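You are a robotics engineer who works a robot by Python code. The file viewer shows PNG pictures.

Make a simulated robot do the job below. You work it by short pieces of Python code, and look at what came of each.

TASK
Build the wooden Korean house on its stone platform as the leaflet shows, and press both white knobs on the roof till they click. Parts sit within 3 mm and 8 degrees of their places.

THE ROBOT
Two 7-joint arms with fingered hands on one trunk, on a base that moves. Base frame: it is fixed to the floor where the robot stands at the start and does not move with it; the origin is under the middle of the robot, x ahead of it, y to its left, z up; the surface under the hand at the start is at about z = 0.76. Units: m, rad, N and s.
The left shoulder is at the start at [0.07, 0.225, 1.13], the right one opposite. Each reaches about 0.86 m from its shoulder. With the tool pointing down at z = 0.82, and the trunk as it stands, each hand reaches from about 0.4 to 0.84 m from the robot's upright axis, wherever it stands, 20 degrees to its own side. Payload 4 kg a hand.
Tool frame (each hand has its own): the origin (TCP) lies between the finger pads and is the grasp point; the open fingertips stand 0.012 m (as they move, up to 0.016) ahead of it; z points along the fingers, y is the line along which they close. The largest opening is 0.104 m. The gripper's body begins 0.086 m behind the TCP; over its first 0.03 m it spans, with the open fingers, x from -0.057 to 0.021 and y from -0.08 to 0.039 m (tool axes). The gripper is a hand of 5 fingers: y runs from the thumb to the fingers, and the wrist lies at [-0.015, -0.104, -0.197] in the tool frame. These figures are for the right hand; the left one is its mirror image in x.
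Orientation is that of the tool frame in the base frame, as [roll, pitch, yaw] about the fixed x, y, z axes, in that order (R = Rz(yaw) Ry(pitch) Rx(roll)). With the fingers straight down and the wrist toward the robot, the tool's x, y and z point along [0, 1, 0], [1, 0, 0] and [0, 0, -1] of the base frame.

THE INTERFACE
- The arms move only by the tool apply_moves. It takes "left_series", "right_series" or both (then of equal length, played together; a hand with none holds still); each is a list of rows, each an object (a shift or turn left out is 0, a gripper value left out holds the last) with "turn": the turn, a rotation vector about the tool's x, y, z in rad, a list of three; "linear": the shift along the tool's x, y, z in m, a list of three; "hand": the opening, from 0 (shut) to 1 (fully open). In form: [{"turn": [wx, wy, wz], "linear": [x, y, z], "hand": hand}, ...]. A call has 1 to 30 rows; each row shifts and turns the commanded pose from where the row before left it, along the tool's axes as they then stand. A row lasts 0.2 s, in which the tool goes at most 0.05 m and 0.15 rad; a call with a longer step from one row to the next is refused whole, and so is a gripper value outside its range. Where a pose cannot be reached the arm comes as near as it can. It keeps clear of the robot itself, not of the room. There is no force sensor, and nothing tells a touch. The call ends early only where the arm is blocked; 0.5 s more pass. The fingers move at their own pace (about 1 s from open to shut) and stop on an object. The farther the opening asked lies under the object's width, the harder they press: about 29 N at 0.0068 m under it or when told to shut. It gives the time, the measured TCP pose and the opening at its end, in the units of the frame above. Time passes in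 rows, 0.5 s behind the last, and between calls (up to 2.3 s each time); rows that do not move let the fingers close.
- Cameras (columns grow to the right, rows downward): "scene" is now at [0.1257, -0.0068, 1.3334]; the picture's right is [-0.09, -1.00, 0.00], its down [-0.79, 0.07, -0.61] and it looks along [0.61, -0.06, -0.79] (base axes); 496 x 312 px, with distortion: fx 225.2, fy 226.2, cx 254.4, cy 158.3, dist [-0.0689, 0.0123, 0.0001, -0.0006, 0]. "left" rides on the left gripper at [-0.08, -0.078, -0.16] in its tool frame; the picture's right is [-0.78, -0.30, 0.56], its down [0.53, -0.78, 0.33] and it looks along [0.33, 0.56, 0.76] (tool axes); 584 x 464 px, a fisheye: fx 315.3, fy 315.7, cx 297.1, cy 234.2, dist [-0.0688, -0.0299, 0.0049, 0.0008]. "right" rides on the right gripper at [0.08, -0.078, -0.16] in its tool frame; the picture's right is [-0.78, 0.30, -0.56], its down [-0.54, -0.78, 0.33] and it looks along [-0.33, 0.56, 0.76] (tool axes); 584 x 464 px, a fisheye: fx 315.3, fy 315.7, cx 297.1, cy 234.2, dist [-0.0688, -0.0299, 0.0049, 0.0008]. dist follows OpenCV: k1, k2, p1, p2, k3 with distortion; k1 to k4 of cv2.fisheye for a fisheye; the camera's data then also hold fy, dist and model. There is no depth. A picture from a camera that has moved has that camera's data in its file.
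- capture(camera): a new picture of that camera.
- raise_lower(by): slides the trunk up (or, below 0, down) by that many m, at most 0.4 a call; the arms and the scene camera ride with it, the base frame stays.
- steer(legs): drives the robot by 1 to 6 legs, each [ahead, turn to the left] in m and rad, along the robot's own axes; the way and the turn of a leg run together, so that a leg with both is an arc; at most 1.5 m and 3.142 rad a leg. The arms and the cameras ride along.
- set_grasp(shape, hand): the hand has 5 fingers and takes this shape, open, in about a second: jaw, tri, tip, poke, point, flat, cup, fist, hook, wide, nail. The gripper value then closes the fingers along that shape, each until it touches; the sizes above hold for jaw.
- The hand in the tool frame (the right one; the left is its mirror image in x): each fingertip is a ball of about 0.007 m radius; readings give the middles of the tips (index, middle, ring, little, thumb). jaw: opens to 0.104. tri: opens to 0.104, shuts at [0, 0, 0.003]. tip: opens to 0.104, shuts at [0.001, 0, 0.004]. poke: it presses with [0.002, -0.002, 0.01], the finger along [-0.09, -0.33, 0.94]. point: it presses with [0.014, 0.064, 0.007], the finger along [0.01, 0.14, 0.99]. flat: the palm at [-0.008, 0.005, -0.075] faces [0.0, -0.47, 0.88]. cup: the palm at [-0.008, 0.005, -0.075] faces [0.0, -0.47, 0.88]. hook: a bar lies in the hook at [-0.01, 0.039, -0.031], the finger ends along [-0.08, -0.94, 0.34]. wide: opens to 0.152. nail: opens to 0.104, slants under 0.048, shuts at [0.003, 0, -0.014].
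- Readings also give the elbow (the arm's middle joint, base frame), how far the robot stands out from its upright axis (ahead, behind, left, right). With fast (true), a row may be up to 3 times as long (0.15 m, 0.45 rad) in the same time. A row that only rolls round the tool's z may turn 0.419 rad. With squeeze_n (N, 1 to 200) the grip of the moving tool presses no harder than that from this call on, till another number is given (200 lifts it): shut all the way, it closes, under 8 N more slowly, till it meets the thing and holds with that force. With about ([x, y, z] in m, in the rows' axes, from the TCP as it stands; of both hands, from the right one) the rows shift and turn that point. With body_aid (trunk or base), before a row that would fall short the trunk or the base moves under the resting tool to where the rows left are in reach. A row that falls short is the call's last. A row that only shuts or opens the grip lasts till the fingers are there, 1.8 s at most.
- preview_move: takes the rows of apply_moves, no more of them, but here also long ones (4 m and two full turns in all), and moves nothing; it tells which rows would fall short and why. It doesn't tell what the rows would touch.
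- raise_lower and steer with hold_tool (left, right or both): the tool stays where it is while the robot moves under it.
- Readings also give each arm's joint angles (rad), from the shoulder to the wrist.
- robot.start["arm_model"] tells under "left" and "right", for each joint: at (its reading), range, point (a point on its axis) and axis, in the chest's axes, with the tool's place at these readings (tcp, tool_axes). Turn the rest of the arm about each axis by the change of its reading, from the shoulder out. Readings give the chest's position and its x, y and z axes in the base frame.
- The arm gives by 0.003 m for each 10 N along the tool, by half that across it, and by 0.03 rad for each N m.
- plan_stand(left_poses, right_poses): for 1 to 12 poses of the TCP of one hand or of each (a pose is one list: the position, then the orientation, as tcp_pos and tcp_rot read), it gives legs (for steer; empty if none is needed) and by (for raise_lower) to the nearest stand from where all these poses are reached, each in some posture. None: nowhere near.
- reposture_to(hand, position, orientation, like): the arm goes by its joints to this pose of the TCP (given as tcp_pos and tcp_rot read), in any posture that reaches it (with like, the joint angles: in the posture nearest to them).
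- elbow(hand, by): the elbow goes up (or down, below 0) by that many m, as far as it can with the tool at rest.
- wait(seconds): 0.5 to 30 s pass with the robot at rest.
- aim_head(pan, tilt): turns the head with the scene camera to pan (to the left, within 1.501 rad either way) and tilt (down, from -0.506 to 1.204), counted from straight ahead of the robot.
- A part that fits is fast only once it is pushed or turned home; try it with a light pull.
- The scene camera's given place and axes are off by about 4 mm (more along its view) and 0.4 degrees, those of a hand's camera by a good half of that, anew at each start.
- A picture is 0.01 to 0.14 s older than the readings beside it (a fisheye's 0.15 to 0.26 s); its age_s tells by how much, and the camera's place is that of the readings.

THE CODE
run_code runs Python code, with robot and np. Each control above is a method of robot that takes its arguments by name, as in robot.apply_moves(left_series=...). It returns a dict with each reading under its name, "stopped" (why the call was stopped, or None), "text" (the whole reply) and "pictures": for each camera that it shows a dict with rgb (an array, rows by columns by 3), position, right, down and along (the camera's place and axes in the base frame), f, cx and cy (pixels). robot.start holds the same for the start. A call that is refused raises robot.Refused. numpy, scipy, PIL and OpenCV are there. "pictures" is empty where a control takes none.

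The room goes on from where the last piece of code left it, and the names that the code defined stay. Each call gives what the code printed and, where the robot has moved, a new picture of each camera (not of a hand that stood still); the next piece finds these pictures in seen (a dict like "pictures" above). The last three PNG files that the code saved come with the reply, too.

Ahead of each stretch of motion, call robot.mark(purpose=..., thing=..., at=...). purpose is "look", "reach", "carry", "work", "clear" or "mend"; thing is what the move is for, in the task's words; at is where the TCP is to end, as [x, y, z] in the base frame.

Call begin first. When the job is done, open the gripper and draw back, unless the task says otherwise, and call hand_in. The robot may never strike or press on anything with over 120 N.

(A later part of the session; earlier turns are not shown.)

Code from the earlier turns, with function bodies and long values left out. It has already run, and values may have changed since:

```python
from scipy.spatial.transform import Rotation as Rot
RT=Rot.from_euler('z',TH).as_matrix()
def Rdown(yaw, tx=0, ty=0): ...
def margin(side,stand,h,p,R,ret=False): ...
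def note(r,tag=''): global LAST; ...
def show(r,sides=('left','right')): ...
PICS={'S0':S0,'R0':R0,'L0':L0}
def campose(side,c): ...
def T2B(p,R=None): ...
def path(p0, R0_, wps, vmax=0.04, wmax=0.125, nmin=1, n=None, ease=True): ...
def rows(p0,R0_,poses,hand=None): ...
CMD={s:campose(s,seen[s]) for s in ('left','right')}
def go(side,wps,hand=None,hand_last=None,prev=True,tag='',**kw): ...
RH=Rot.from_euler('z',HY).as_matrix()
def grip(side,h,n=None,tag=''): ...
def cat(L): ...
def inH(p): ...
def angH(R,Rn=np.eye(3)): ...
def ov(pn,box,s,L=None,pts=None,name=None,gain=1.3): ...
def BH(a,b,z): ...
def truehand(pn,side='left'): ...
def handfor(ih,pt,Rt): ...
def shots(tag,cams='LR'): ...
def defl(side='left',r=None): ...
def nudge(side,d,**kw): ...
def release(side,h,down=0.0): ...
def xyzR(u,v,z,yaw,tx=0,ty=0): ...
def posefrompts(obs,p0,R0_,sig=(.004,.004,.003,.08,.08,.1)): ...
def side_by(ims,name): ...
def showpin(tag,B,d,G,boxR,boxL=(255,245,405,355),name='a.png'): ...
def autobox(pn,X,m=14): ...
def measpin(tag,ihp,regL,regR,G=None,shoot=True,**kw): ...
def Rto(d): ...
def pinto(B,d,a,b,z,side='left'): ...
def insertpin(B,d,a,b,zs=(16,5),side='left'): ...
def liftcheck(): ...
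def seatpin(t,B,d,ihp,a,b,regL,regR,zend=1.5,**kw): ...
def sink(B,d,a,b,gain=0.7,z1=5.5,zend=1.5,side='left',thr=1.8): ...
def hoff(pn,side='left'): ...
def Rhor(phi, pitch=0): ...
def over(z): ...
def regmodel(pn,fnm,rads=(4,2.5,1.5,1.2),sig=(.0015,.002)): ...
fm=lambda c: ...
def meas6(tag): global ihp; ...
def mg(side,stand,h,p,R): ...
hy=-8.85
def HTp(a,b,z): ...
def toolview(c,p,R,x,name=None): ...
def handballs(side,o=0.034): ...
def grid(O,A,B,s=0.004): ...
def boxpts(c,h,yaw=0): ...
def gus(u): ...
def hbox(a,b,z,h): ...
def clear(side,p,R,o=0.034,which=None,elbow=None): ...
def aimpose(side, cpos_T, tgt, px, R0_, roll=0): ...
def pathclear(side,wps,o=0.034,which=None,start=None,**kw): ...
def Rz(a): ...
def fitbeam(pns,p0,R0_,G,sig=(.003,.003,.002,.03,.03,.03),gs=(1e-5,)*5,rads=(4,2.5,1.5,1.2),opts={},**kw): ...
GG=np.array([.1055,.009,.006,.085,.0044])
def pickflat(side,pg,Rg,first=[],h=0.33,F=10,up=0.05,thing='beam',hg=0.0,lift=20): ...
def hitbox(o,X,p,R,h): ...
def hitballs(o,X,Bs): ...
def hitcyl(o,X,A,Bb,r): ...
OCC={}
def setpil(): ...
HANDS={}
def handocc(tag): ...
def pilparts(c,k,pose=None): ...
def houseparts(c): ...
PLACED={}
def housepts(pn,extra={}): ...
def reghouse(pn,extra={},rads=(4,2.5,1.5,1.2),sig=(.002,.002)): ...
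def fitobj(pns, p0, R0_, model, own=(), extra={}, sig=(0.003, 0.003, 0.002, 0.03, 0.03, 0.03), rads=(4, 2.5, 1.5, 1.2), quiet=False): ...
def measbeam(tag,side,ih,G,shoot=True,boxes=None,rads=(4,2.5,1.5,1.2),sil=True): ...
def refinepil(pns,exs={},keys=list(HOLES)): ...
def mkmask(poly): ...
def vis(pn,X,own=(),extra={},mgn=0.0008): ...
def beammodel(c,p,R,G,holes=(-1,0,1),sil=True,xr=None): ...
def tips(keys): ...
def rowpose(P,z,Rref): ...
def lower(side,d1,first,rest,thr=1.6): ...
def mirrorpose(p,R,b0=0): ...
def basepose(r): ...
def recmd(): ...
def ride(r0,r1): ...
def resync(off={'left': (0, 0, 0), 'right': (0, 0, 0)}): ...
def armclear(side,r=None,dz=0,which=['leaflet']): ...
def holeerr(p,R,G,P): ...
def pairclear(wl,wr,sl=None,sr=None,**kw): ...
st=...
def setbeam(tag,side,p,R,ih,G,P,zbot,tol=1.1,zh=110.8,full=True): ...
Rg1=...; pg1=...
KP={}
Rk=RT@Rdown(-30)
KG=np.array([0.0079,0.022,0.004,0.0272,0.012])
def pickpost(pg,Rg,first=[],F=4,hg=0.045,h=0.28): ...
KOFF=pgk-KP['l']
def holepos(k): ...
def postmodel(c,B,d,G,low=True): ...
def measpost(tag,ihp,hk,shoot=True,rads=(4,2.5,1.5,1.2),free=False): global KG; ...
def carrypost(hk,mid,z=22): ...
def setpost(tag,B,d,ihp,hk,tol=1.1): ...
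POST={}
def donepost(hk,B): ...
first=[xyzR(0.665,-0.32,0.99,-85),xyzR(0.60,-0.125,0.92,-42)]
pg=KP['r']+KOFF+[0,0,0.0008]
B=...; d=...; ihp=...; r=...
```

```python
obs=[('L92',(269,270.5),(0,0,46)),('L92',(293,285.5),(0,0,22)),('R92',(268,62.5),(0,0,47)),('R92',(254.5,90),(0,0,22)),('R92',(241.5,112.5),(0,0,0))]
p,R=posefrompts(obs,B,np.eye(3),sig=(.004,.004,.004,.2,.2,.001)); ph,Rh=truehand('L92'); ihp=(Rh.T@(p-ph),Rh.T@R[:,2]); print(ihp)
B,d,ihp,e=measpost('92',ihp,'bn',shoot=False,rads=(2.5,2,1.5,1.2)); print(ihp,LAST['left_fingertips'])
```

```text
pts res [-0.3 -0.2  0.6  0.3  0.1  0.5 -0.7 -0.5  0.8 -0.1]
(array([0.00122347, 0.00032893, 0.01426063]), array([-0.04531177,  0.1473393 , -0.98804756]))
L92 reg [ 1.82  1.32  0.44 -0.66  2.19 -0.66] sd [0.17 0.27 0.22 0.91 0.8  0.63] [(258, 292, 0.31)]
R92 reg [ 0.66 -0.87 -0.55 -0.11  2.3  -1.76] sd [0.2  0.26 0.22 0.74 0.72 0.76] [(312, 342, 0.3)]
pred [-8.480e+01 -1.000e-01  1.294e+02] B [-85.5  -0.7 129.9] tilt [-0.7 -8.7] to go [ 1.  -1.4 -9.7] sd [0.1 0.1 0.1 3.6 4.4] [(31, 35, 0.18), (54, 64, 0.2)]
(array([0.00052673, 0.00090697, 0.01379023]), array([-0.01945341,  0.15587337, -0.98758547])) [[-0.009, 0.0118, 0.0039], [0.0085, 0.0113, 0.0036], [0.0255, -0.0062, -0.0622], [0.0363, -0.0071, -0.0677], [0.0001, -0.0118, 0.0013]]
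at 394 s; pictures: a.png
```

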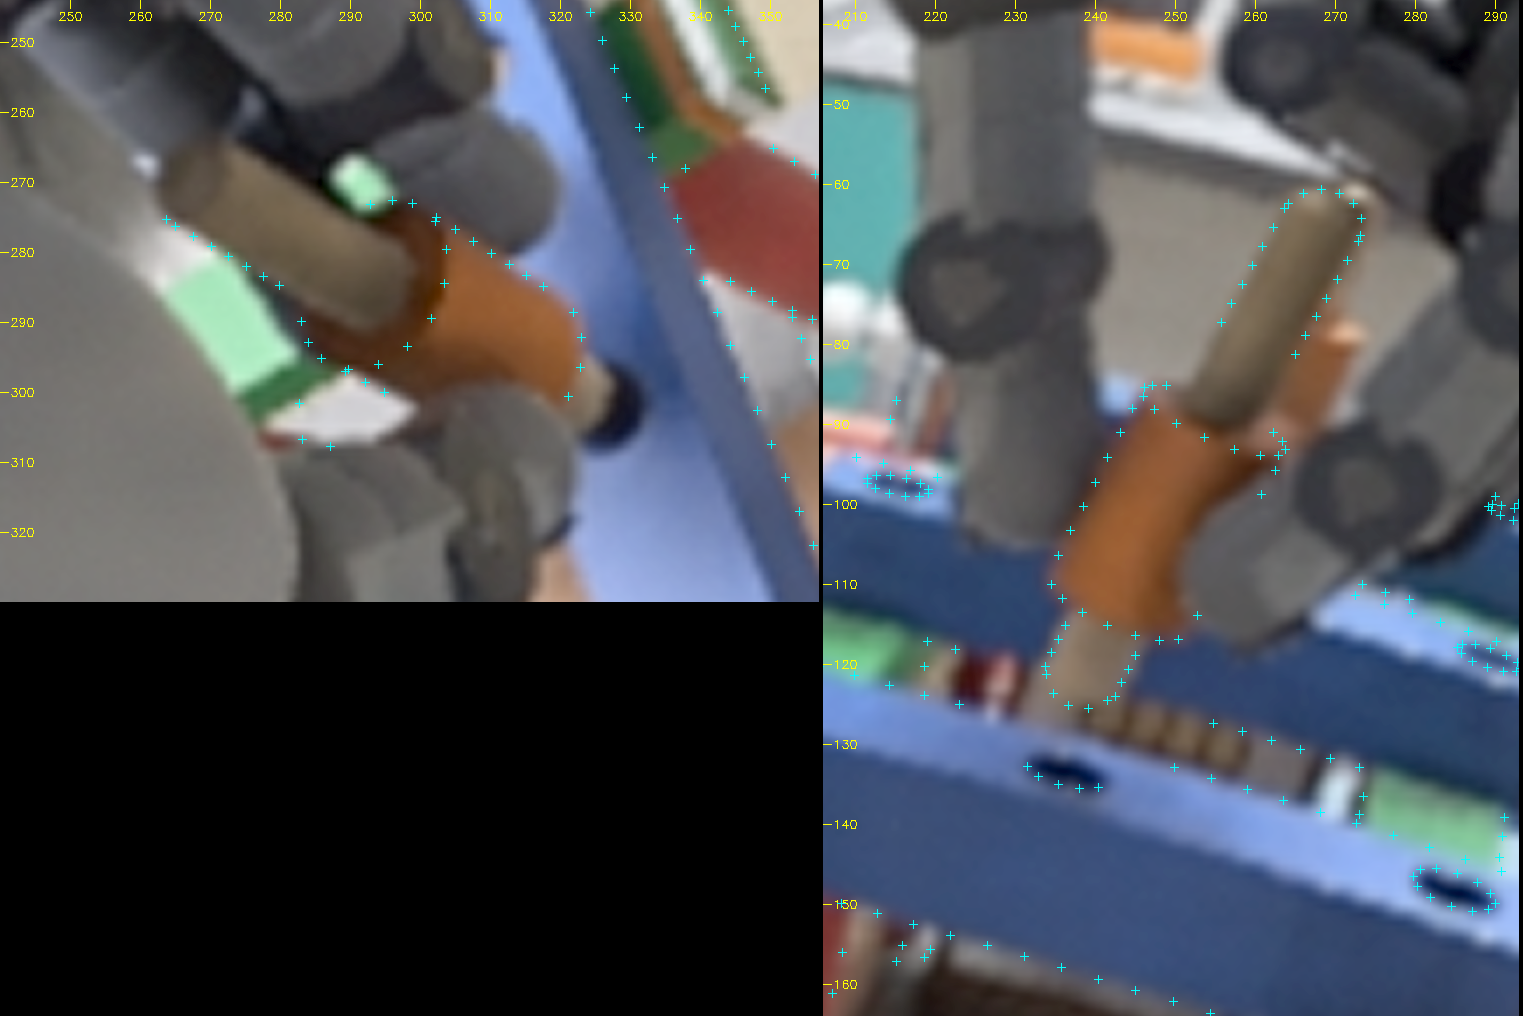

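```python
B,d,ihp,e=setpost('93',B,d,ihp,'bn')
```

```text
defl(H) mm [-0.2  1.3  0.5] rot [-2.9  5.5 -7. ]
L93 reg [ 0.5   1.28  0.77 -0.65  2.8  -1.19] sd [0.15 0.2  0.19 0.76 0.69 0.55] [(282, 316, 0.27)]
R93 reg [ 0.56 -1.35 -0.33 -0.61  2.43  1.27] sd [0.2  0.26 0.21 0.76 0.67 0.78] [(300, 337, 0.31)]
pred [-83.8   1.7 125.8] B [-84.    1.9 125.8] tilt [ 0.5 -0.5] to go [-0.2 -2.5 -5.4] sd [0.1 0.1 0.1 3.9 4. ] [(26, 31, 0.23), (53, 60, 0.19)]
at 396 s; pictures: scene, left, a.png
```

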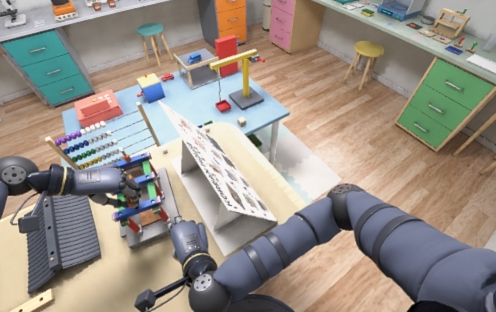

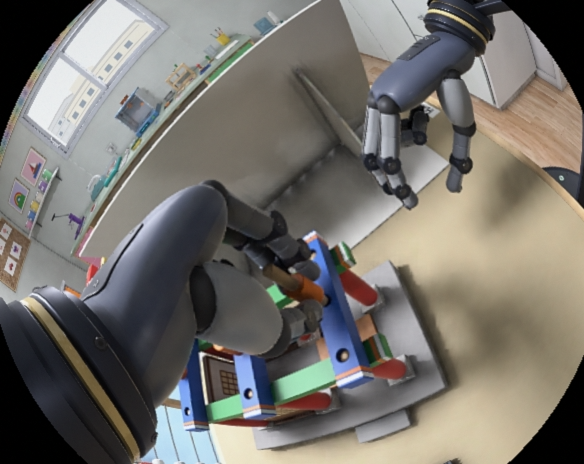

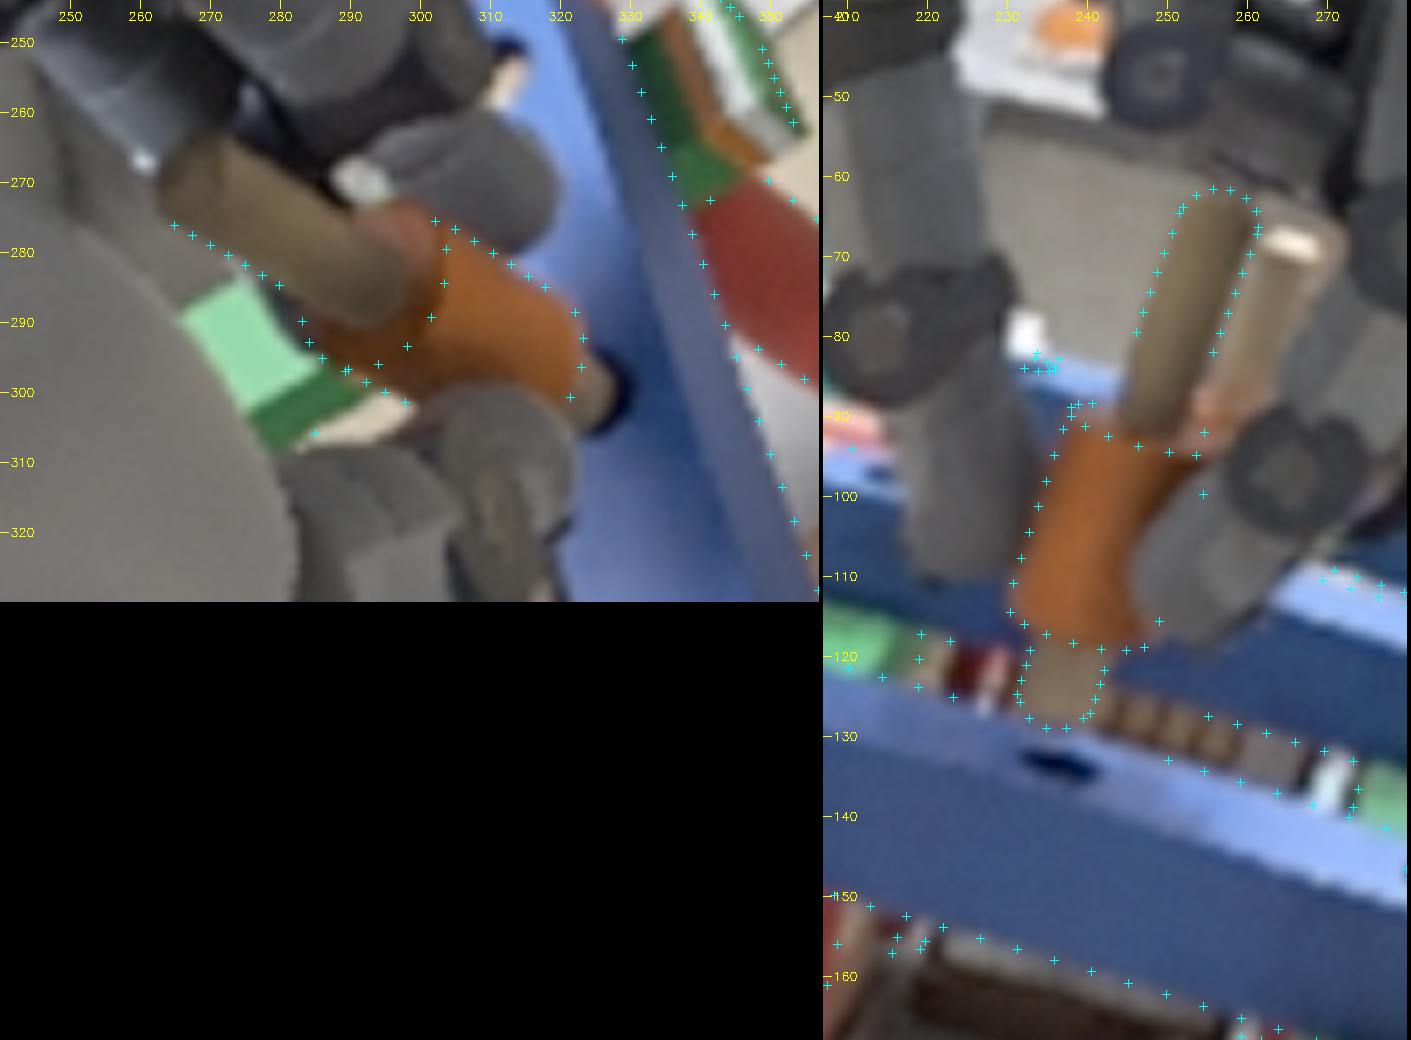

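```python
B,d,ihp,e=setpost('94',B,d,ihp,'bn')
```

```text
defl(H) mm [-0.2  0.9  0.4] rot [-2.9  5.5 -7. ]
L94 reg [ 1.22  1.25  1.08 -0.66  2.94  0.13] sd [0.15 0.21 0.19 0.77 0.68 0.54] [(285, 319, 0.28)]
R94 reg [ 0.7  -1.22 -0.32 -0.35  2.73  1.03] sd [0.2  0.26 0.22 0.75 0.71 0.78] [(298, 334, 0.29)]
pred [-83.7  -0.3 125.7] B [-83.6  -0.5 125.6] tilt [ 0.2 -0.2] to go [-0.7 -0.  -5.2] sd [0.1 0.1 0.1 4.1 4.4] [(27, 31, 0.29), (54, 60, 0.25)]
defl(H) mm [-0.2  0.9  0.4] rot [-2.9  5.5 -7. ]
defl(H) mm [-0.   0.5 -0.5] rot [-2.9  5.5 -7. ]
defl(H) mm [-0.4  0.1  1. ] rot [-3.9  5.5 -7. ]
ok True
defl(H) mm [-0.3  0.3  1. ] rot [-2.9  5.5 -7. ]
L94b reg [-0.22  1.89  0.07  0.73  2.47  0.37] sd [0.15 0.18 0.18 0.73 0.7  0.51] [(279, 307, 0.27)]
R94b reg [ 0.16 -1.05 -0.56 -0.76  0.99 -0.19] sd [0.2  0.25 0.22 0.76 0.73 0.74] [(283, 318, 0.31)]
pred [-84.3  -0.9 110.8] B [-84.6  -0.9 110.9] tilt [ 0.6 -0.5] to go [0.4 0.4 9.5] sd [0.1 0.1 0.1 4.1 5.6] [(26, 31, 0.2), (39, 46, 0.23)]
at 400 s; pictures: scene, left, a.png
```

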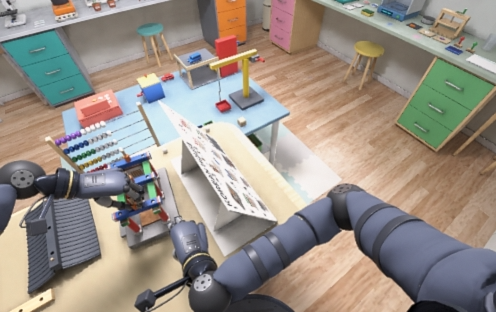

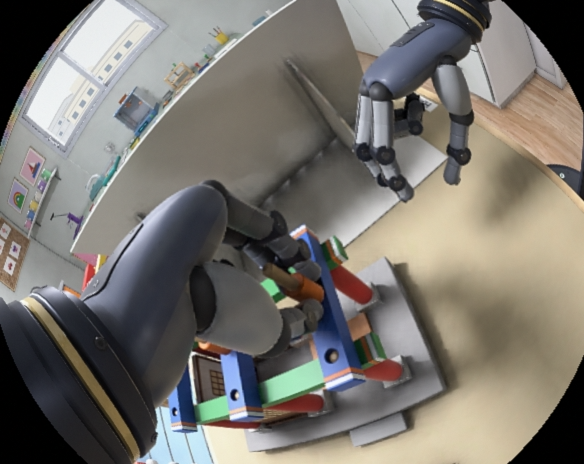

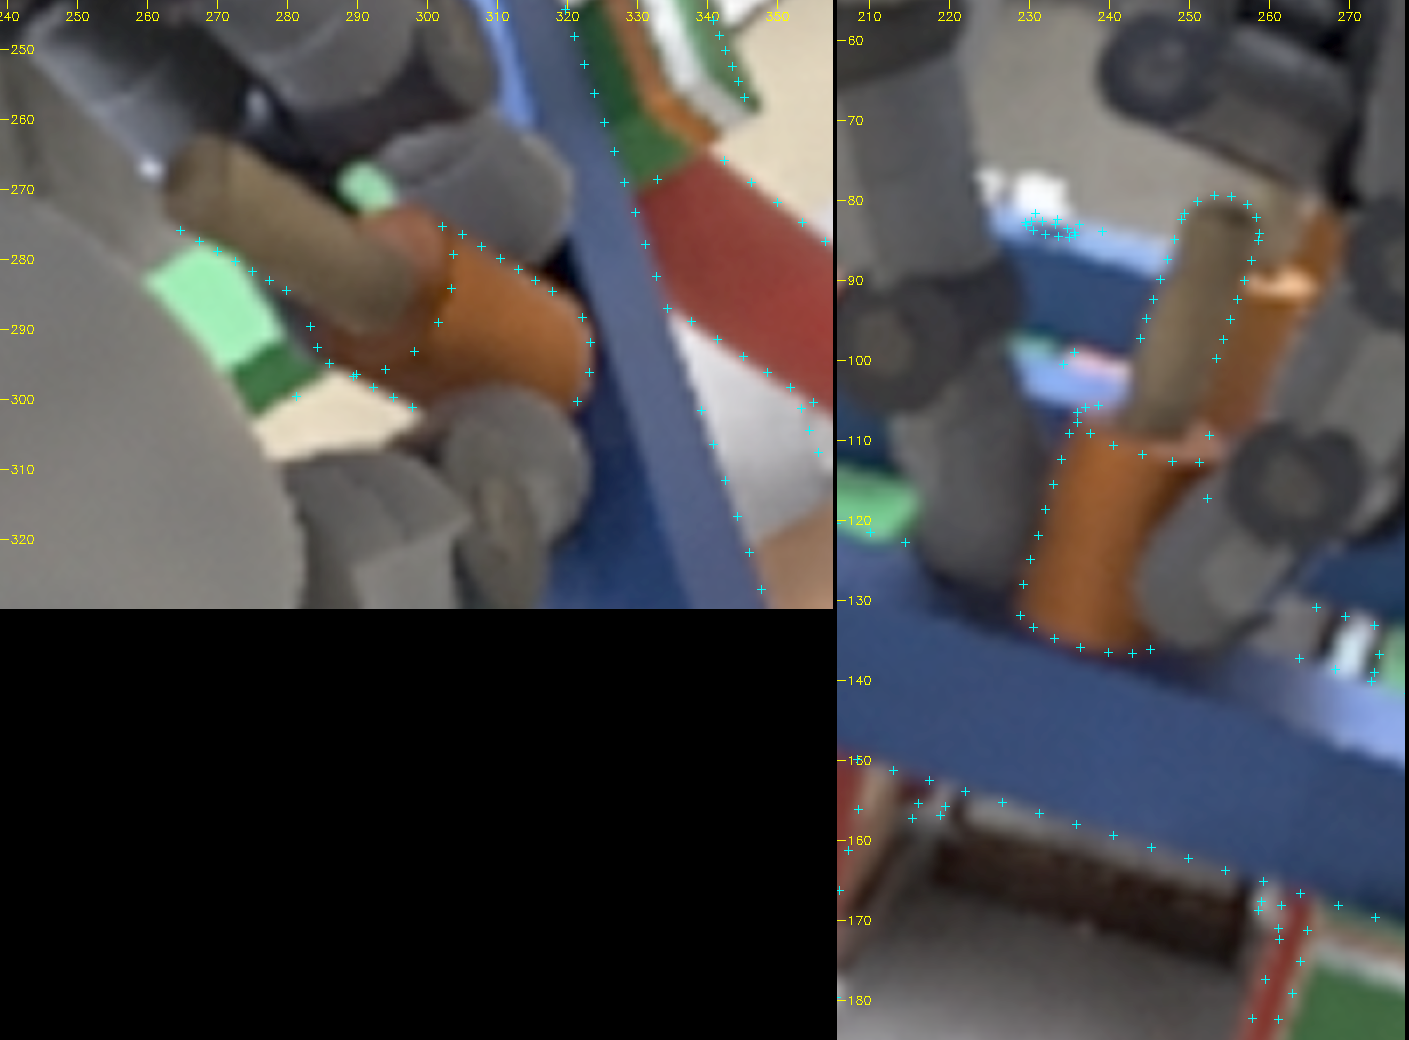

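```python
donepost('bn',B)
shots('95'); HANDS['95']=LAST
for pn in ('L95','R95'): reghouse(pn)
def postpts(c,p,R): return postmodel(c,p,R[:,2],KG,low=False)
ims=[]
XS={'L95':[],'R95':[]}
for k in ('bn','bm','bf'):
    p,R,X=fitobj(['L95','R95'],POST[k][0],np.eye(3),postpts,own=('K'+k,'J'+k,k),sig=(.0005,.0005,.0005,.015,.015,1e-5),rads=(2,1.5,1.2,1.2)); print(k,inH(p),'tip',inH(p+R[:,2]*0.048)); POST[k]=(p,R[:,2])
    for pn in X: XS[pn].append(X[pn])
side_by([ov('L95',(200,250,380,430),5,pts=np.vstack(XS['L95'])),ov('R95',(210,50,300,150),9,pts=np.vstack(XS['R95']))],'a.png')
for yaw in (90,-90):
    for z in (140,170,200,230):
        m=margin('left',st,1.252,HTp(0,0,z),Rdown(yaw+hy),True); print(yaw,z,m if m==-1 else (round(m[0],2),np.round(m[1],2),np.round(m[2],2)))
    m=margin('left',st,1.252,[0.754,-0.152,0.822],Rdown(yaw),True); print('roof',yaw,m if m==-1 else (round(m[0],2),np.round(m[1],2),np.round(m[2],2)))
```

```text
L95 reg [ 2.62  0.94  0.27 -3.45  6.8  -0.27] sd [0.19 0.27 0.22 0.88 0.77 0.61] [(336, 364, 0.34)]
R95 reg [ 0.83 -1.36  0.3  -0.78  3.82 -0.3 ] sd [0.18 0.28 0.2  0.79 0.59 0.75] [(353, 393, 0.33)]
fit d [ 0.1 -0.1 -0. ] sd [0.1 0.1 0.1 3.4 4.8 0. ] [(43, 52, 0.19), (48, 55, 0.31)]
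bn [-84.4  -1.1 110. ] tip [-83.8  -1.2 158. ]
fit d [ 0.2 -0.1  0.7] sd [ 0.5  0.3  0.2  8.  13.3  0. ] [(0, 1, None), (33, 38, 0.31)]
bm [  0.6  -0.3 110.2] tip [  0.2  -0.6 158.2]
fit d [-0.1  0.1  0.2] sd [ 0.3  0.2  0.2  7.5 13.9  0. ] [(9, 9, 0.08), (23, 25, 0.19)]
bf [ 85.2  -0.7 109.6] tip [ 84.5  -1.  157.6]
90 140 (np.float64(0.1), array([ 1.62,  0.71, -1.97,  1.68,  1.41, -1.83,  2.9 ]), array([ 0.61, -0.24,  1.26]))
90 170 (np.float64(0.11), array([ 1.69,  0.72, -1.97,  1.71,  1.46, -1.87,  2.89]), array([ 0.61, -0.24,  1.27]))
90 200 (np.float64(0.12), array([ 1.85,  0.69, -2.1 ,  1.73,  1.57, -1.82,  2.88]), array([ 0.61, -0.24,  1.31]))
90 230 (np.float64(0.14), array([ 1.92,  0.7 , -2.1 ,  1.74,  1.62, -1.86,  2.86]), array([ 0.6 , -0.24,  1.33]))
roof 90 (np.float64(0.49), array([ 1.17,  1.19, -1.78,  1.43,  1.05, -1.48,  2.51]), array([ 0.54, -0.09,  1.19]))
-90 140 (np.float64(0.8), array([ 0.73,  1.14, -0.82,  1.71,  1.74, -1.14, -0.89]), array([ 0.53, -0.09,  1.15]))
-90 170 (np.float64(0.78), array([ 0.79,  1.16, -0.82,  1.74,  1.76, -1.18, -0.85]), array([ 0.53, -0.08,  1.16]))
-90 200 (np.float64(0.76), array([ 0.87,  1.18, -0.83,  1.75,  1.79, -1.23, -0.81]), array([ 0.53, -0.08,  1.17]))
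-90 230 (np.float64(0.75), array([ 1.15,  1.24, -1.1 ,  1.76,  1.9 , -1.19, -0.8 ]), array([ 0.54, -0.08,  1.21]))
roof -90 (np.float64(0.6), array([ 0.19,  1.06, -0.13,  0.95,  1.77, -1.39, -1.7 ]), array([ 0.47, -0.06,  1.1 ]))
at 403 s; pictures: scene, left, a.png
```

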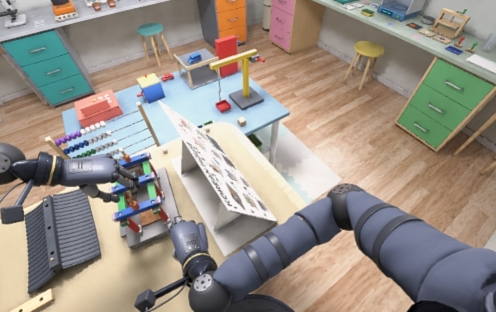

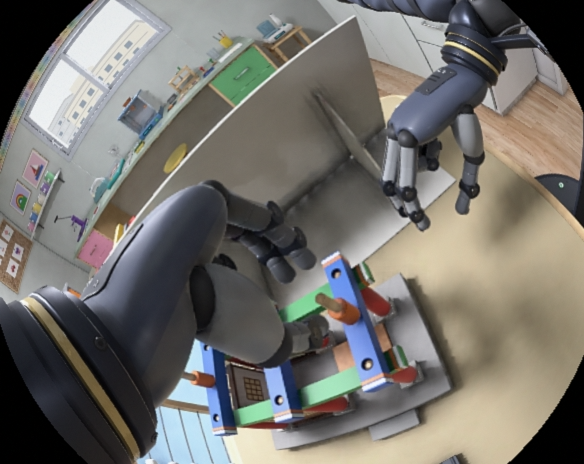

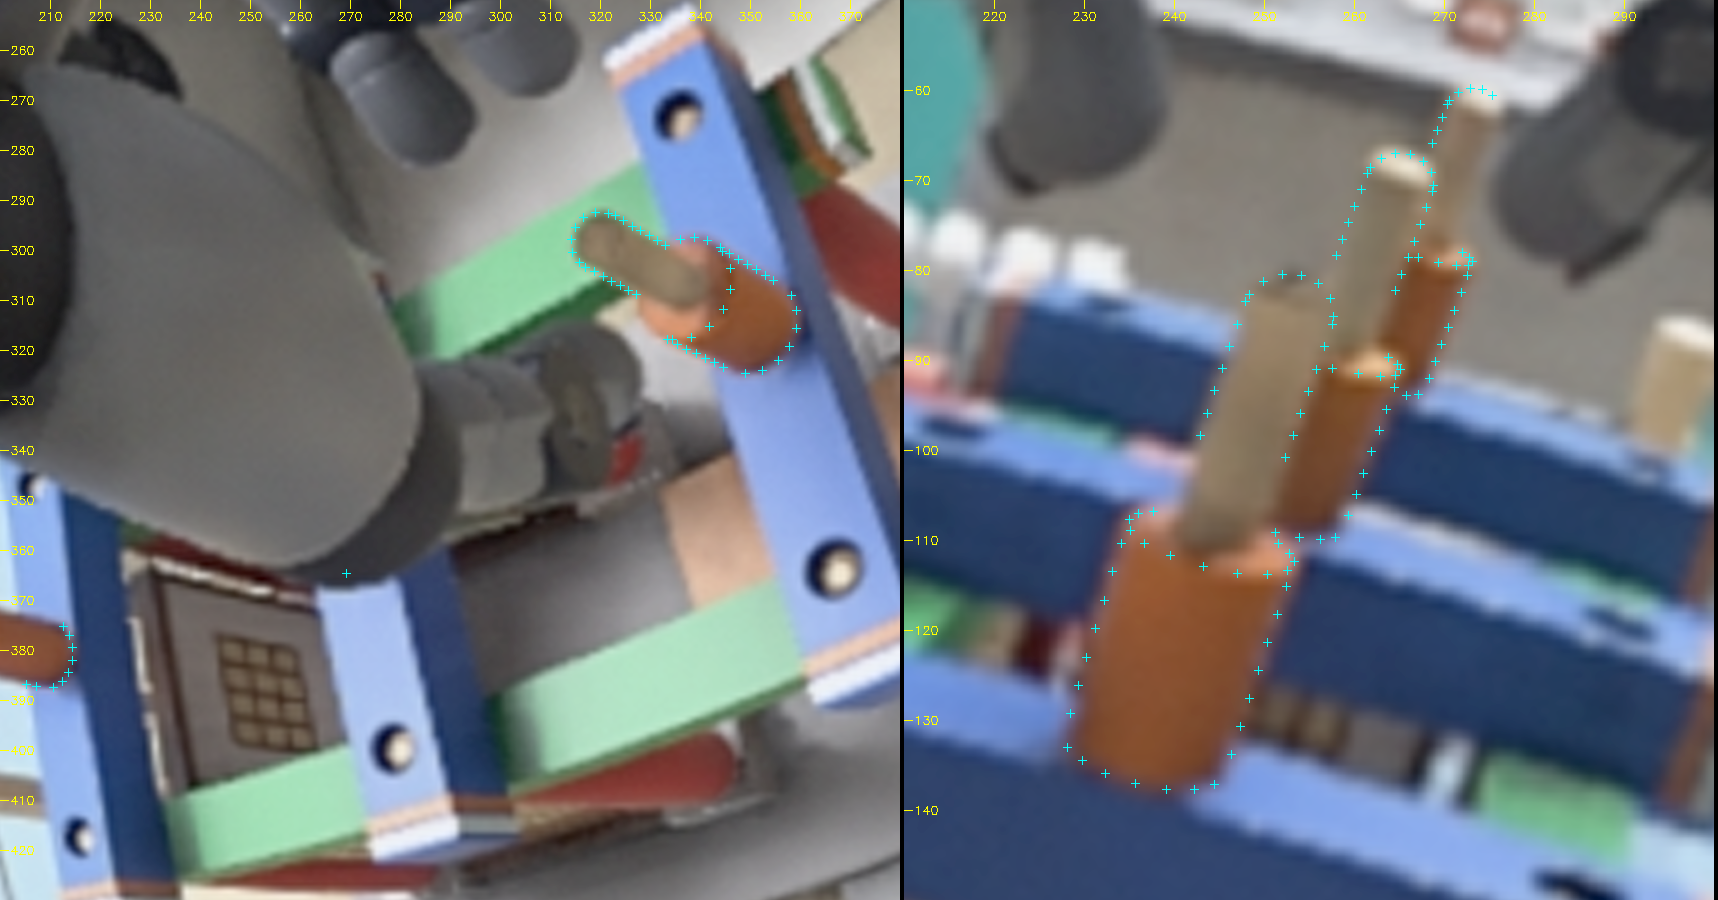

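```python
_hp=houseparts
def houseparts(c):
    L=_hp(c)
    for k,(Bp,dp) in POST.items(): L.append((cat(postmodel(c,Bp,dp,KG,low=False)),('K'+k,'J'+k)))
    return L
Rg=RT@Rdown(92.2); pg=T2B([0.697,0.061,0.780])
robot.mark(purpose='reach',thing='green ridge beam',at=list(map(float,pg)))
wp=[xyzR(0.62,-0.28,1.0,-65),xyzR(0.68,-0.09,0.94,15),(pg+[0,0,0.085],RT@Rdown(80)),(pg+[0,0,0.05],Rg)]
print(pathclear('left',wp,0.03,['house','up','roof0']))
r=go('left',wp,hand=0.33,wmax=0.135)
if r:
    show(r,('left',)); shots('96'); HANDS['96']=LAST; defl()
    pg1,Rg1,X1=fitobj(['L96'],pg1,Rg1,lambda c,p,R:beammodel(c,p,R,GG,sil=False),sig=(.004,.004,.0003,.002,.002,.03),rads=(6,4,2,1.2))
    ph,Rh=campose('left',PICS['L96']); rel=Rh.T@(pg1-ph); print(RT.T@pg1,angH(Rg1)[2]+hy,rel)
    ov('L96',(220,170,500,380),4,pts=X1['L96'],name='a.png')
```

```text
{'house': (57, (0, -22, 3), 0.0), 'up': (12, (9, 22, 4), 0.01)}
left [0.6319, 0.3029, 0.8289] T [0.6981 0.0612 0.8289] [-3.137, -0.006, -2.751] 0.0326 q [-0.131, 0.702, 0.634, 1.37, -0.002, -1.623, 1.44] elb [ 0.381 -0.088  1.006]
t 409.0 [0.2665, -0.3805, -0.145] [0.2677, -0.3827, 1.2505]
defl(H) mm [ 1.1  0.2 -1.1] rot [-5.6  5.  -7.3]
fit d [-0.1 -0.7 -0. ] sd [0.1 0.1 0.2 2.  2.  1.4] [(77, 80, 0.1)]
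[0.69747974 0.06116399 0.77385027] 2.25 [0.00230734 0.00096228 0.05354213]
at 410 s; pictures: scene, left, a.png
```

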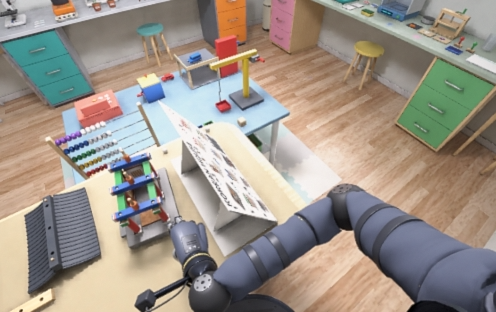

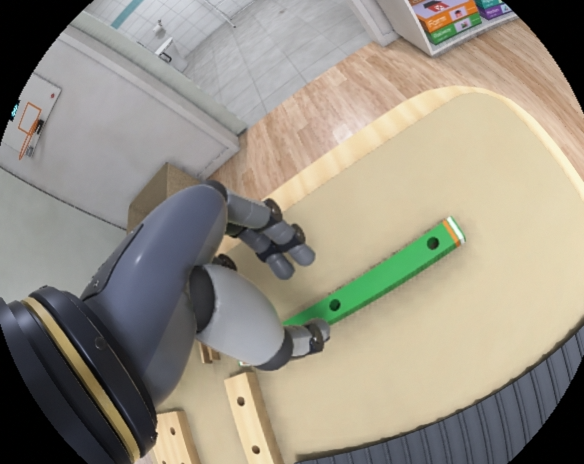

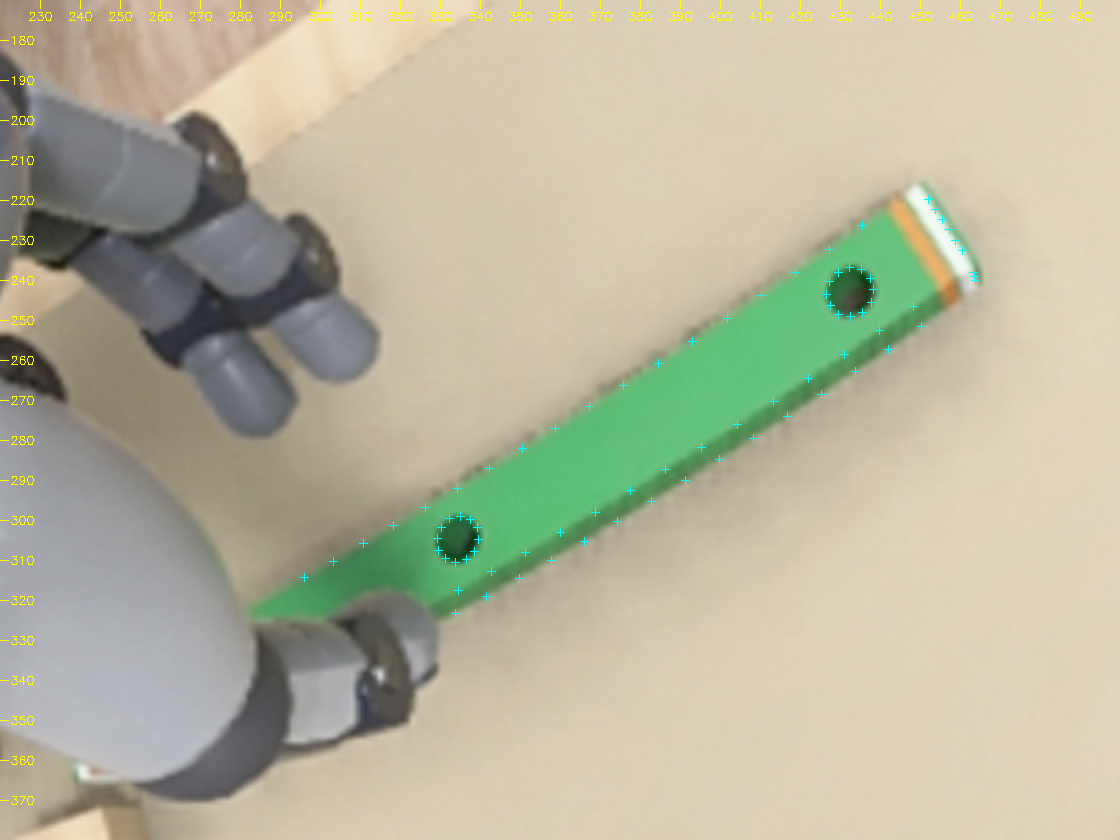

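```python
pc,Rc=CMD['left']; pg=pc+Rc@np.array([0.002,0.0008,0.0495])
ps=path(*CMD['left'],[(pg+[0,0,0.02],Rg)],vmax=0.02)+[(pg+[0,0,0.007],Rg),(pg,Rg)]
r=note(robot.apply_moves(left_series=rows(*CMD['left'],ps))); CMD['left']=ps[-1]; df=defl()
if df[2]<2 and not r['stopped']:
    grip('left',0.05,10); defl()
    robot.mark(purpose='carry',thing='green ridge beam',at=list(map(float,BH(0,0,143))))
    nudge('left',[0,0,24],vmax=0.012); shots('97'); HANDS['97']=LAST; print(LAST['left_opening'],LAST['left_fingertips'])
    ph,Rh=campose('left',PICS['L97']); ft=np.array(LAST['left_fingertips']); yc=(ft[0,1]+ft[1,1])/4+ft[4,1]/2
    p,R,X=fitobj(['L97'],ph+Rh@np.array([0,yc+0.0007,0.005]),Rg1,lambda c,p,R:beammodel(c,p,R,GG,sil=False),rads=(7,4,2,1.2),sig=(.003,.003,.001,.05,.01,.04))
    ihb=(Rh.T@(p-ph),Rh.T@R); print(ihb[0],np.degrees(Rot.from_matrix(ihb[1]@np.diag([-1,1,-1])).as_rotvec()))
    ov('L97',(180,170,480,380),4,pts=X['L97'],name='a.png')
```

```text
defl(H) mm [ 0.9  1.3 -0.2] rot [-0.4 -1.1 -5.3]
open 0.0169 [[-0.0088, 0.0139, 0.0043], [0.0088, 0.0145, 0.0034], [0.0244, -0.0067, -0.0556], [0.0356, -0.0074, -0.062], [0.0008, -0.0155, 0.0034]]
defl(H) mm [ 1.4  0.3 -0.4] rot [-0.8  0.9 -8.3]
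0.0155 [[-0.0093, 0.0142, 0.0037], [0.0086, 0.0138, 0.0029], [0.0251, -0.0038, -0.0661], [0.0372, -0.0059, -0.0712], [0.0001, -0.014, 0.002]]
fit d [-0.  -0.5 -0.1] sd [0.1 0.1 0.2 7.8 2.6 1.2] [(72, 85, 0.22)]
[0.00010485 0.00019334 0.00512809] [-0.60822122 -0.18263382  0.23658717]
at 413 s; pictures: scene, left, a.png
```

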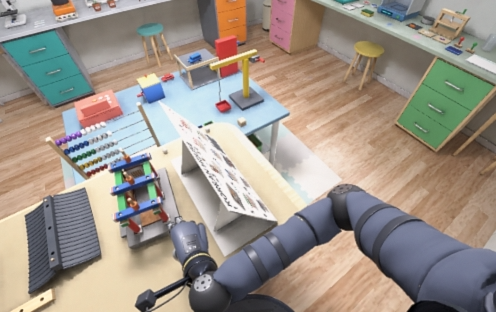

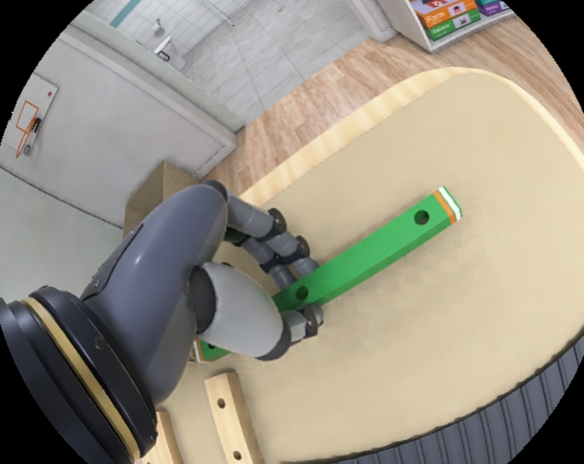

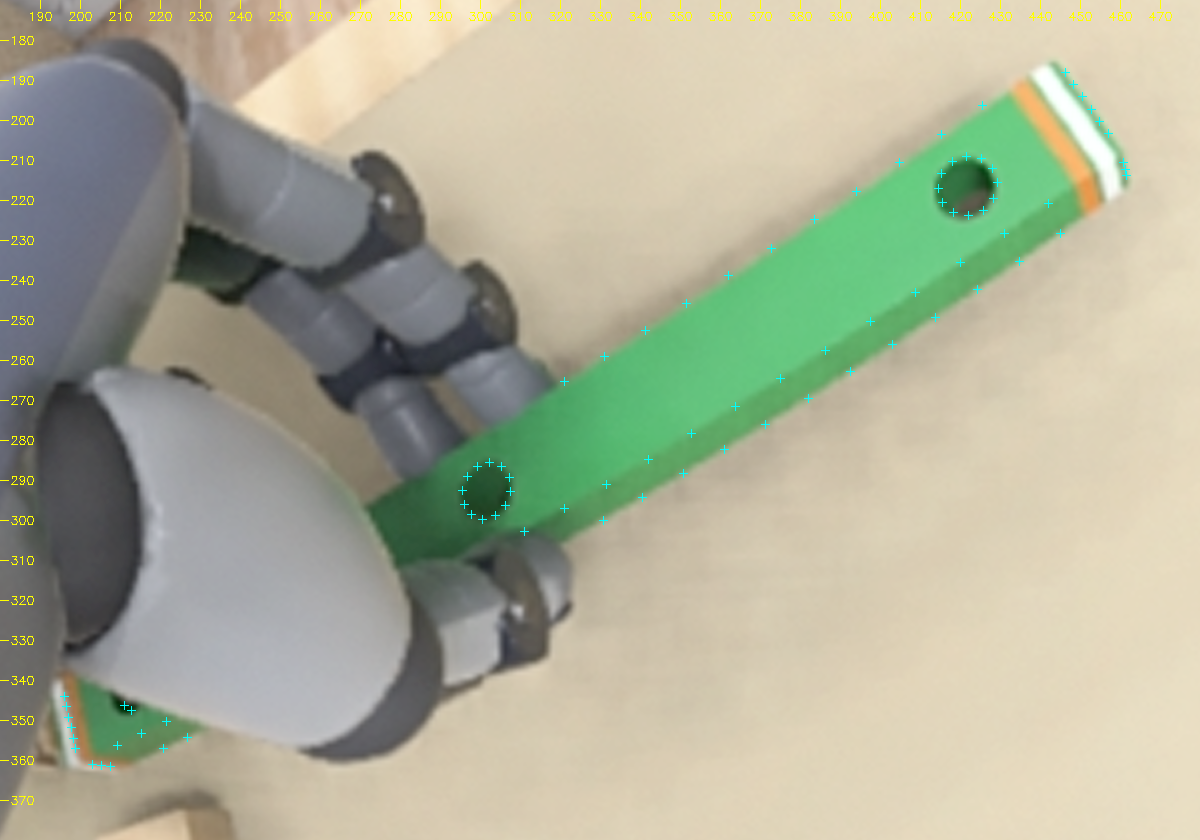

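```python
TP=np.array([POST[k][0]+POST[k][1]*0.0475 for k in ('bn','bm','bf')])
pt,Rt=rowpose(TP,172.5,RH@Rz(180)); tp,tR=handfor(ihb,pt,Rt)
wp=[xyzR(0.695,0.04,0.88,75),xyzR(0.68,-0.11,0.985,5),xyzR(0.685,-0.29,1.025,-72),(tp+[0,0,0.027]+RH@np.array([0,0.015,0]),tR),(tp,tR)]
print(pathclear('left',wp,0.016,['house','roof0','up','leaflet']))
r=go('left',wp,wmax=0.125)
if r:
    show(r,('left',))
    p,R,ihb=measbeam('98','left',ihb,GG,sil=False,rads=(4,2.5,1.5,1.2)); e=holeerr(p,R,GG,TP)
```

```text
{'up': (12, (0, -15, 3), 0.99)}
left [0.7966, -0.155, 0.9849] T [ 0.6911 -0.4254  0.9849] [-3.135, 0.003, 0.207] 0.0143 q [-0.974, 2.061, 0.546, 1.745, 2.478, -0.686, -1.21] elb [ 0.553 -0.111  1.334]
t 419.8 [0.2665, -0.3805, -0.145] [0.2687, -0.3828, 1.2522]
defl(H) mm [-0.1  0.7 -0.7] rot [-6.   4.2 -3.4]
L98 reg [ 1.72  1.52  0.24 -1.19  3.02  2.65] sd [0.26 0.26 0.19 1.   1.06 0.63] [(297, 313, 0.4)]
R98 reg [ 0.92 -1.59  0.49 -1.45  4.41 -0.09] sd [0.17 0.21 0.19 0.6  0.55 0.61] [(433, 475, 0.31)]
fit d [ 0.7 -0.6 -1.1] sd [0.1 0.1 0.1 6.6 0.8 0.8] [(74, 82, 0.2), (93, 98, 0.26)]
centre [  1.4  -0.3 169.8] hole bottoms [[86.4, -1.4, 164.0], [-83.6, 0.9, 163.6]] roll -0.7 hoff [ 0.5  1.3 -1.6]
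to go [[-0.2, -2.1, -6.1], [-1.9, 0.4, -6.9]]
at 420 s; pictures: scene, left, a.png
```

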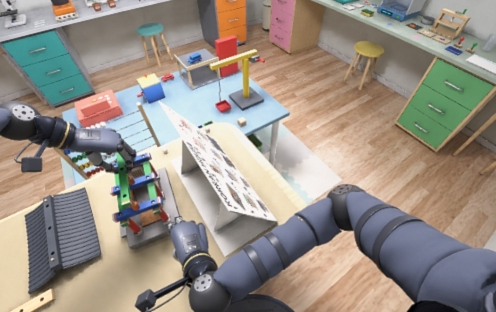

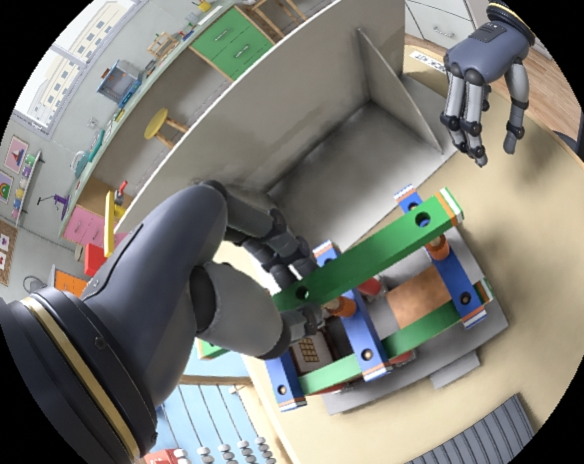

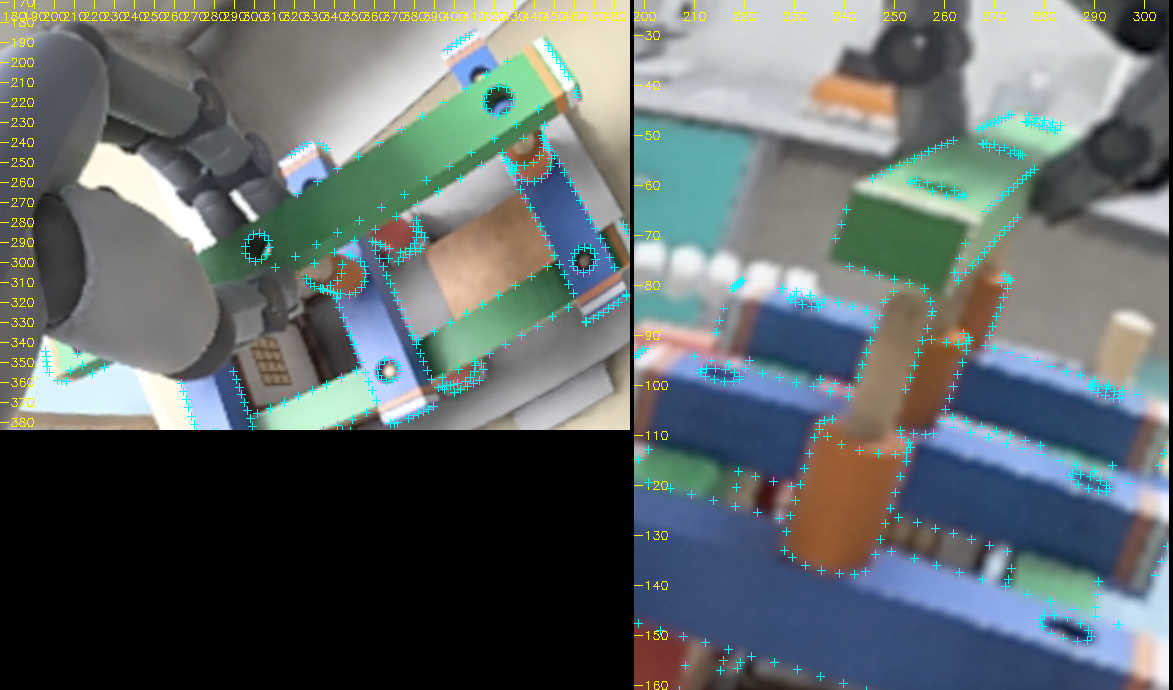

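```python
TP=np.array([BH(-84.5,-1.0,157.5),BH(0.5,-0.8,157.5),BH(85.5,-0.8,157.5)])
p,R,ihb=setbeam('99','left',p,R,ihb,GG,TP,131.8,zh=161.3)
```

```text
defl(H) mm [-1.   1.  -0.5] rot [-3.1  4.4 -6.4]
L99 reg [ 2.08  0.86 -0.07 -1.15  4.56  2.61] sd [0.27 0.25 0.2  0.97 1.11 0.62] [(291, 307, 0.39)]
R99 reg [ 0.92 -2.24  0.3   0.38  4.23  1.38] sd [0.17 0.21 0.19 0.63 0.54 0.61] [(426, 464, 0.3)]
fit d [-0. -0.  0.] sd [0.1 0.1 0.1 6.7 0.8 0.7] [(75, 82, 0.16), (92, 98, 0.3)]
centre [-1.000e-01 -3.000e-01  1.678e+02] hole bottoms [[84.9, -0.1, 161.8], [-85.1, -0.4, 161.8]] roll 0.1 hoff [-0.3  1.8 -1.1]
to go [[0.6, -0.6, -4.3], [0.6, -0.7, -4.3]]
defl(H) mm [-1.   1.  -0.5] rot [-3.1  4.4 -6.4]
defl(H) mm [0.6 1.3 0.2] rot [-3.1  4.4 -6.4]
defl(H) mm [-0.   0.3  1.3] rot [-1.1  5.4 -4.4]
ok True
defl(H) mm [-0.   0.7  1.3] rot [-2.1  5.4 -3.4]
L99b reg [-0.04  1.55 -0.79  0.11  0.83  2.16] sd [0.21 0.2  0.16 0.87 1.01 0.54] [(300, 320, 0.37)]
R99b reg [ 0.74 -1.18  0.34 -1.55  4.07 -0.88] sd [0.18 0.24 0.2  0.65 0.59 0.68] [(401, 439, 0.33)]
fit d [-0.1  0.3  0.4] sd [0.1 0.1 0.1 7.1 1.  0.7] [(55, 63, 0.13), (63, 75, 0.33)]
centre [  0.8  -0.5 139.2] hole bottoms [[85.7, 0.8, 132.3], [-84.2, -2.0, 134.0]] roll 0.8 hoff [0.3 1.7 0. ]
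at 425 s; pictures: scene, left, a.png
```

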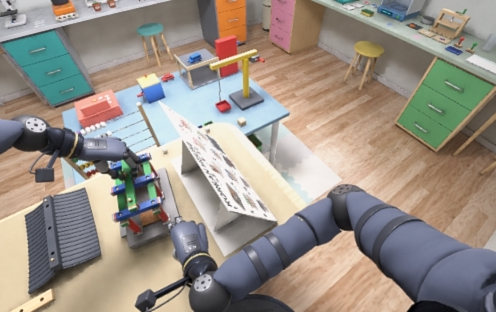

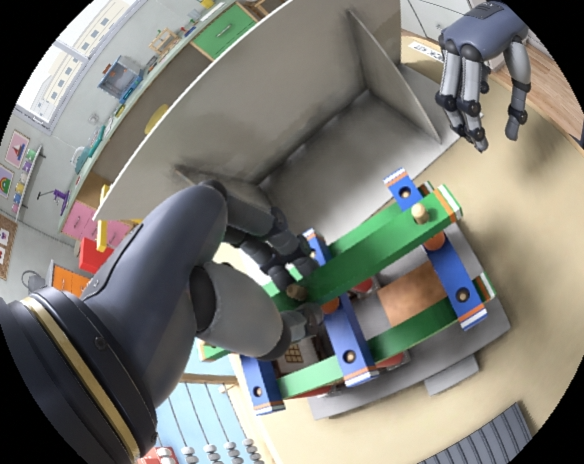

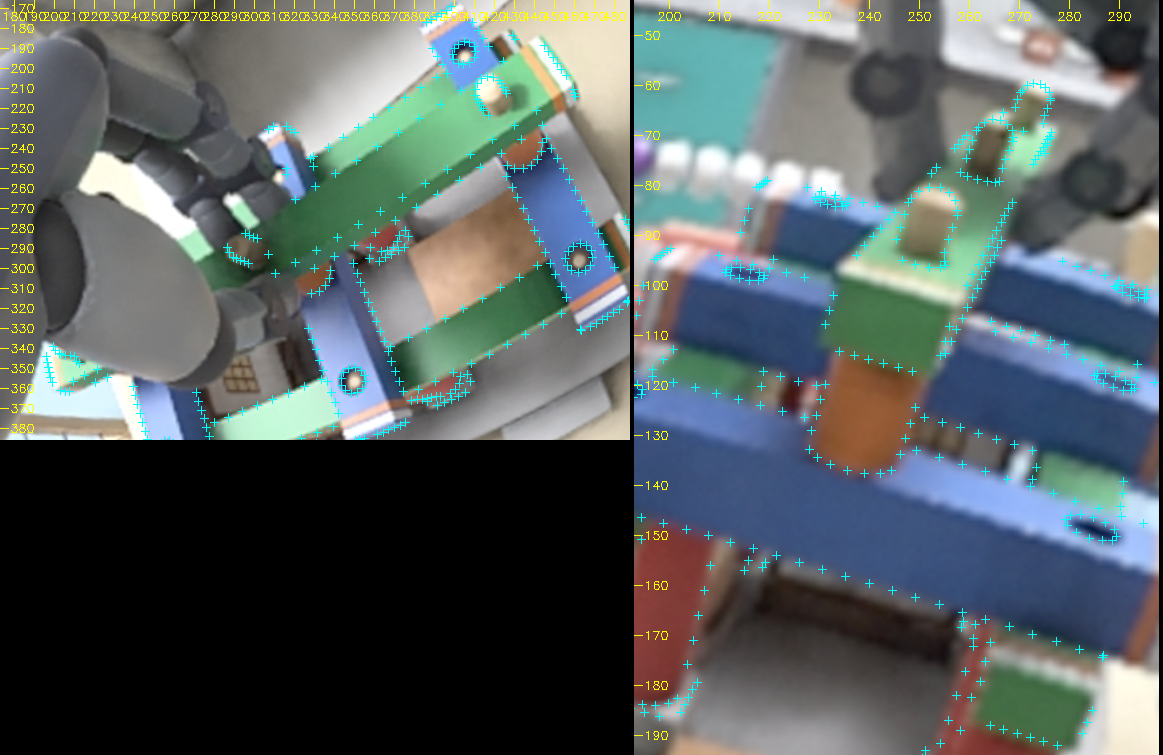

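```python
pc,Rc=CMD['left']; robot.mark(purpose='clear',thing='green ridge beam',at=list(map(float,pc+[0,0,0.05])))
release('left',0.32,0.0008); go('left',[(pc+[0,0,0.045],Rc)],vmax=0.025,prev=False)
shots('100'); HANDS['100']=LAST
PLACED['gr']=(BH(0.5,-0.7,137.8),RH.copy(),GG); OCC['gr']=('box',)+PLACED['gr'][:2]+(GG[:3],)
for pn in ('L100','R100'): reghouse(pn)
p,R,X=fitobj(['L100','R100'],*PLACED['gr'][:2],lambda c,p,R:beammodel(c,p,R,GG,holes=(),sil=False),own=('gr',),rads=(3,2,1.2,1.2),sig=(.001,.001,.001,.01,.01,.01)); print(inH(p),angH(R),[inH(p+R@np.array([k*.085,0,-.006])).tolist() for k in (-1,1)])
PLACED['gr']=(p,R,GG); OCC['gr']=('box',p,R,GG[:3])
side_by([ov('L100',(230,200,500,420),3,pts=housepts('L100')[0]),ov('R100',(200,45,310,160),7,pts=housepts('R100')[0])],'a.png')
```

```text
L100 reg [ 0.06  1.47 -1.3  -1.86 -1.74  1.33] sd [0.28 0.24 0.18 0.9  1.1  0.54] [(386, 411, 0.41)]
R100 reg [ 0.88 -1.61  0.51 -0.73  3.88  0.27] sd [0.17 0.21 0.18 0.6  0.54 0.59] [(472, 525, 0.34)]
fit d [ 0.3 -0.7 -1.5] sd [0.1 0.1 0.2 6.5 1.8 0.9] [(47, 54, 0.17), (68, 80, 0.31)]
[  0.8  -1.4 136.3] [-0.12  0.72  0.31] [[-84.3, -1.9, 131.4], [85.7, -1.0, 129.3]]
at 428 s; pictures: scene, left, a.png
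```

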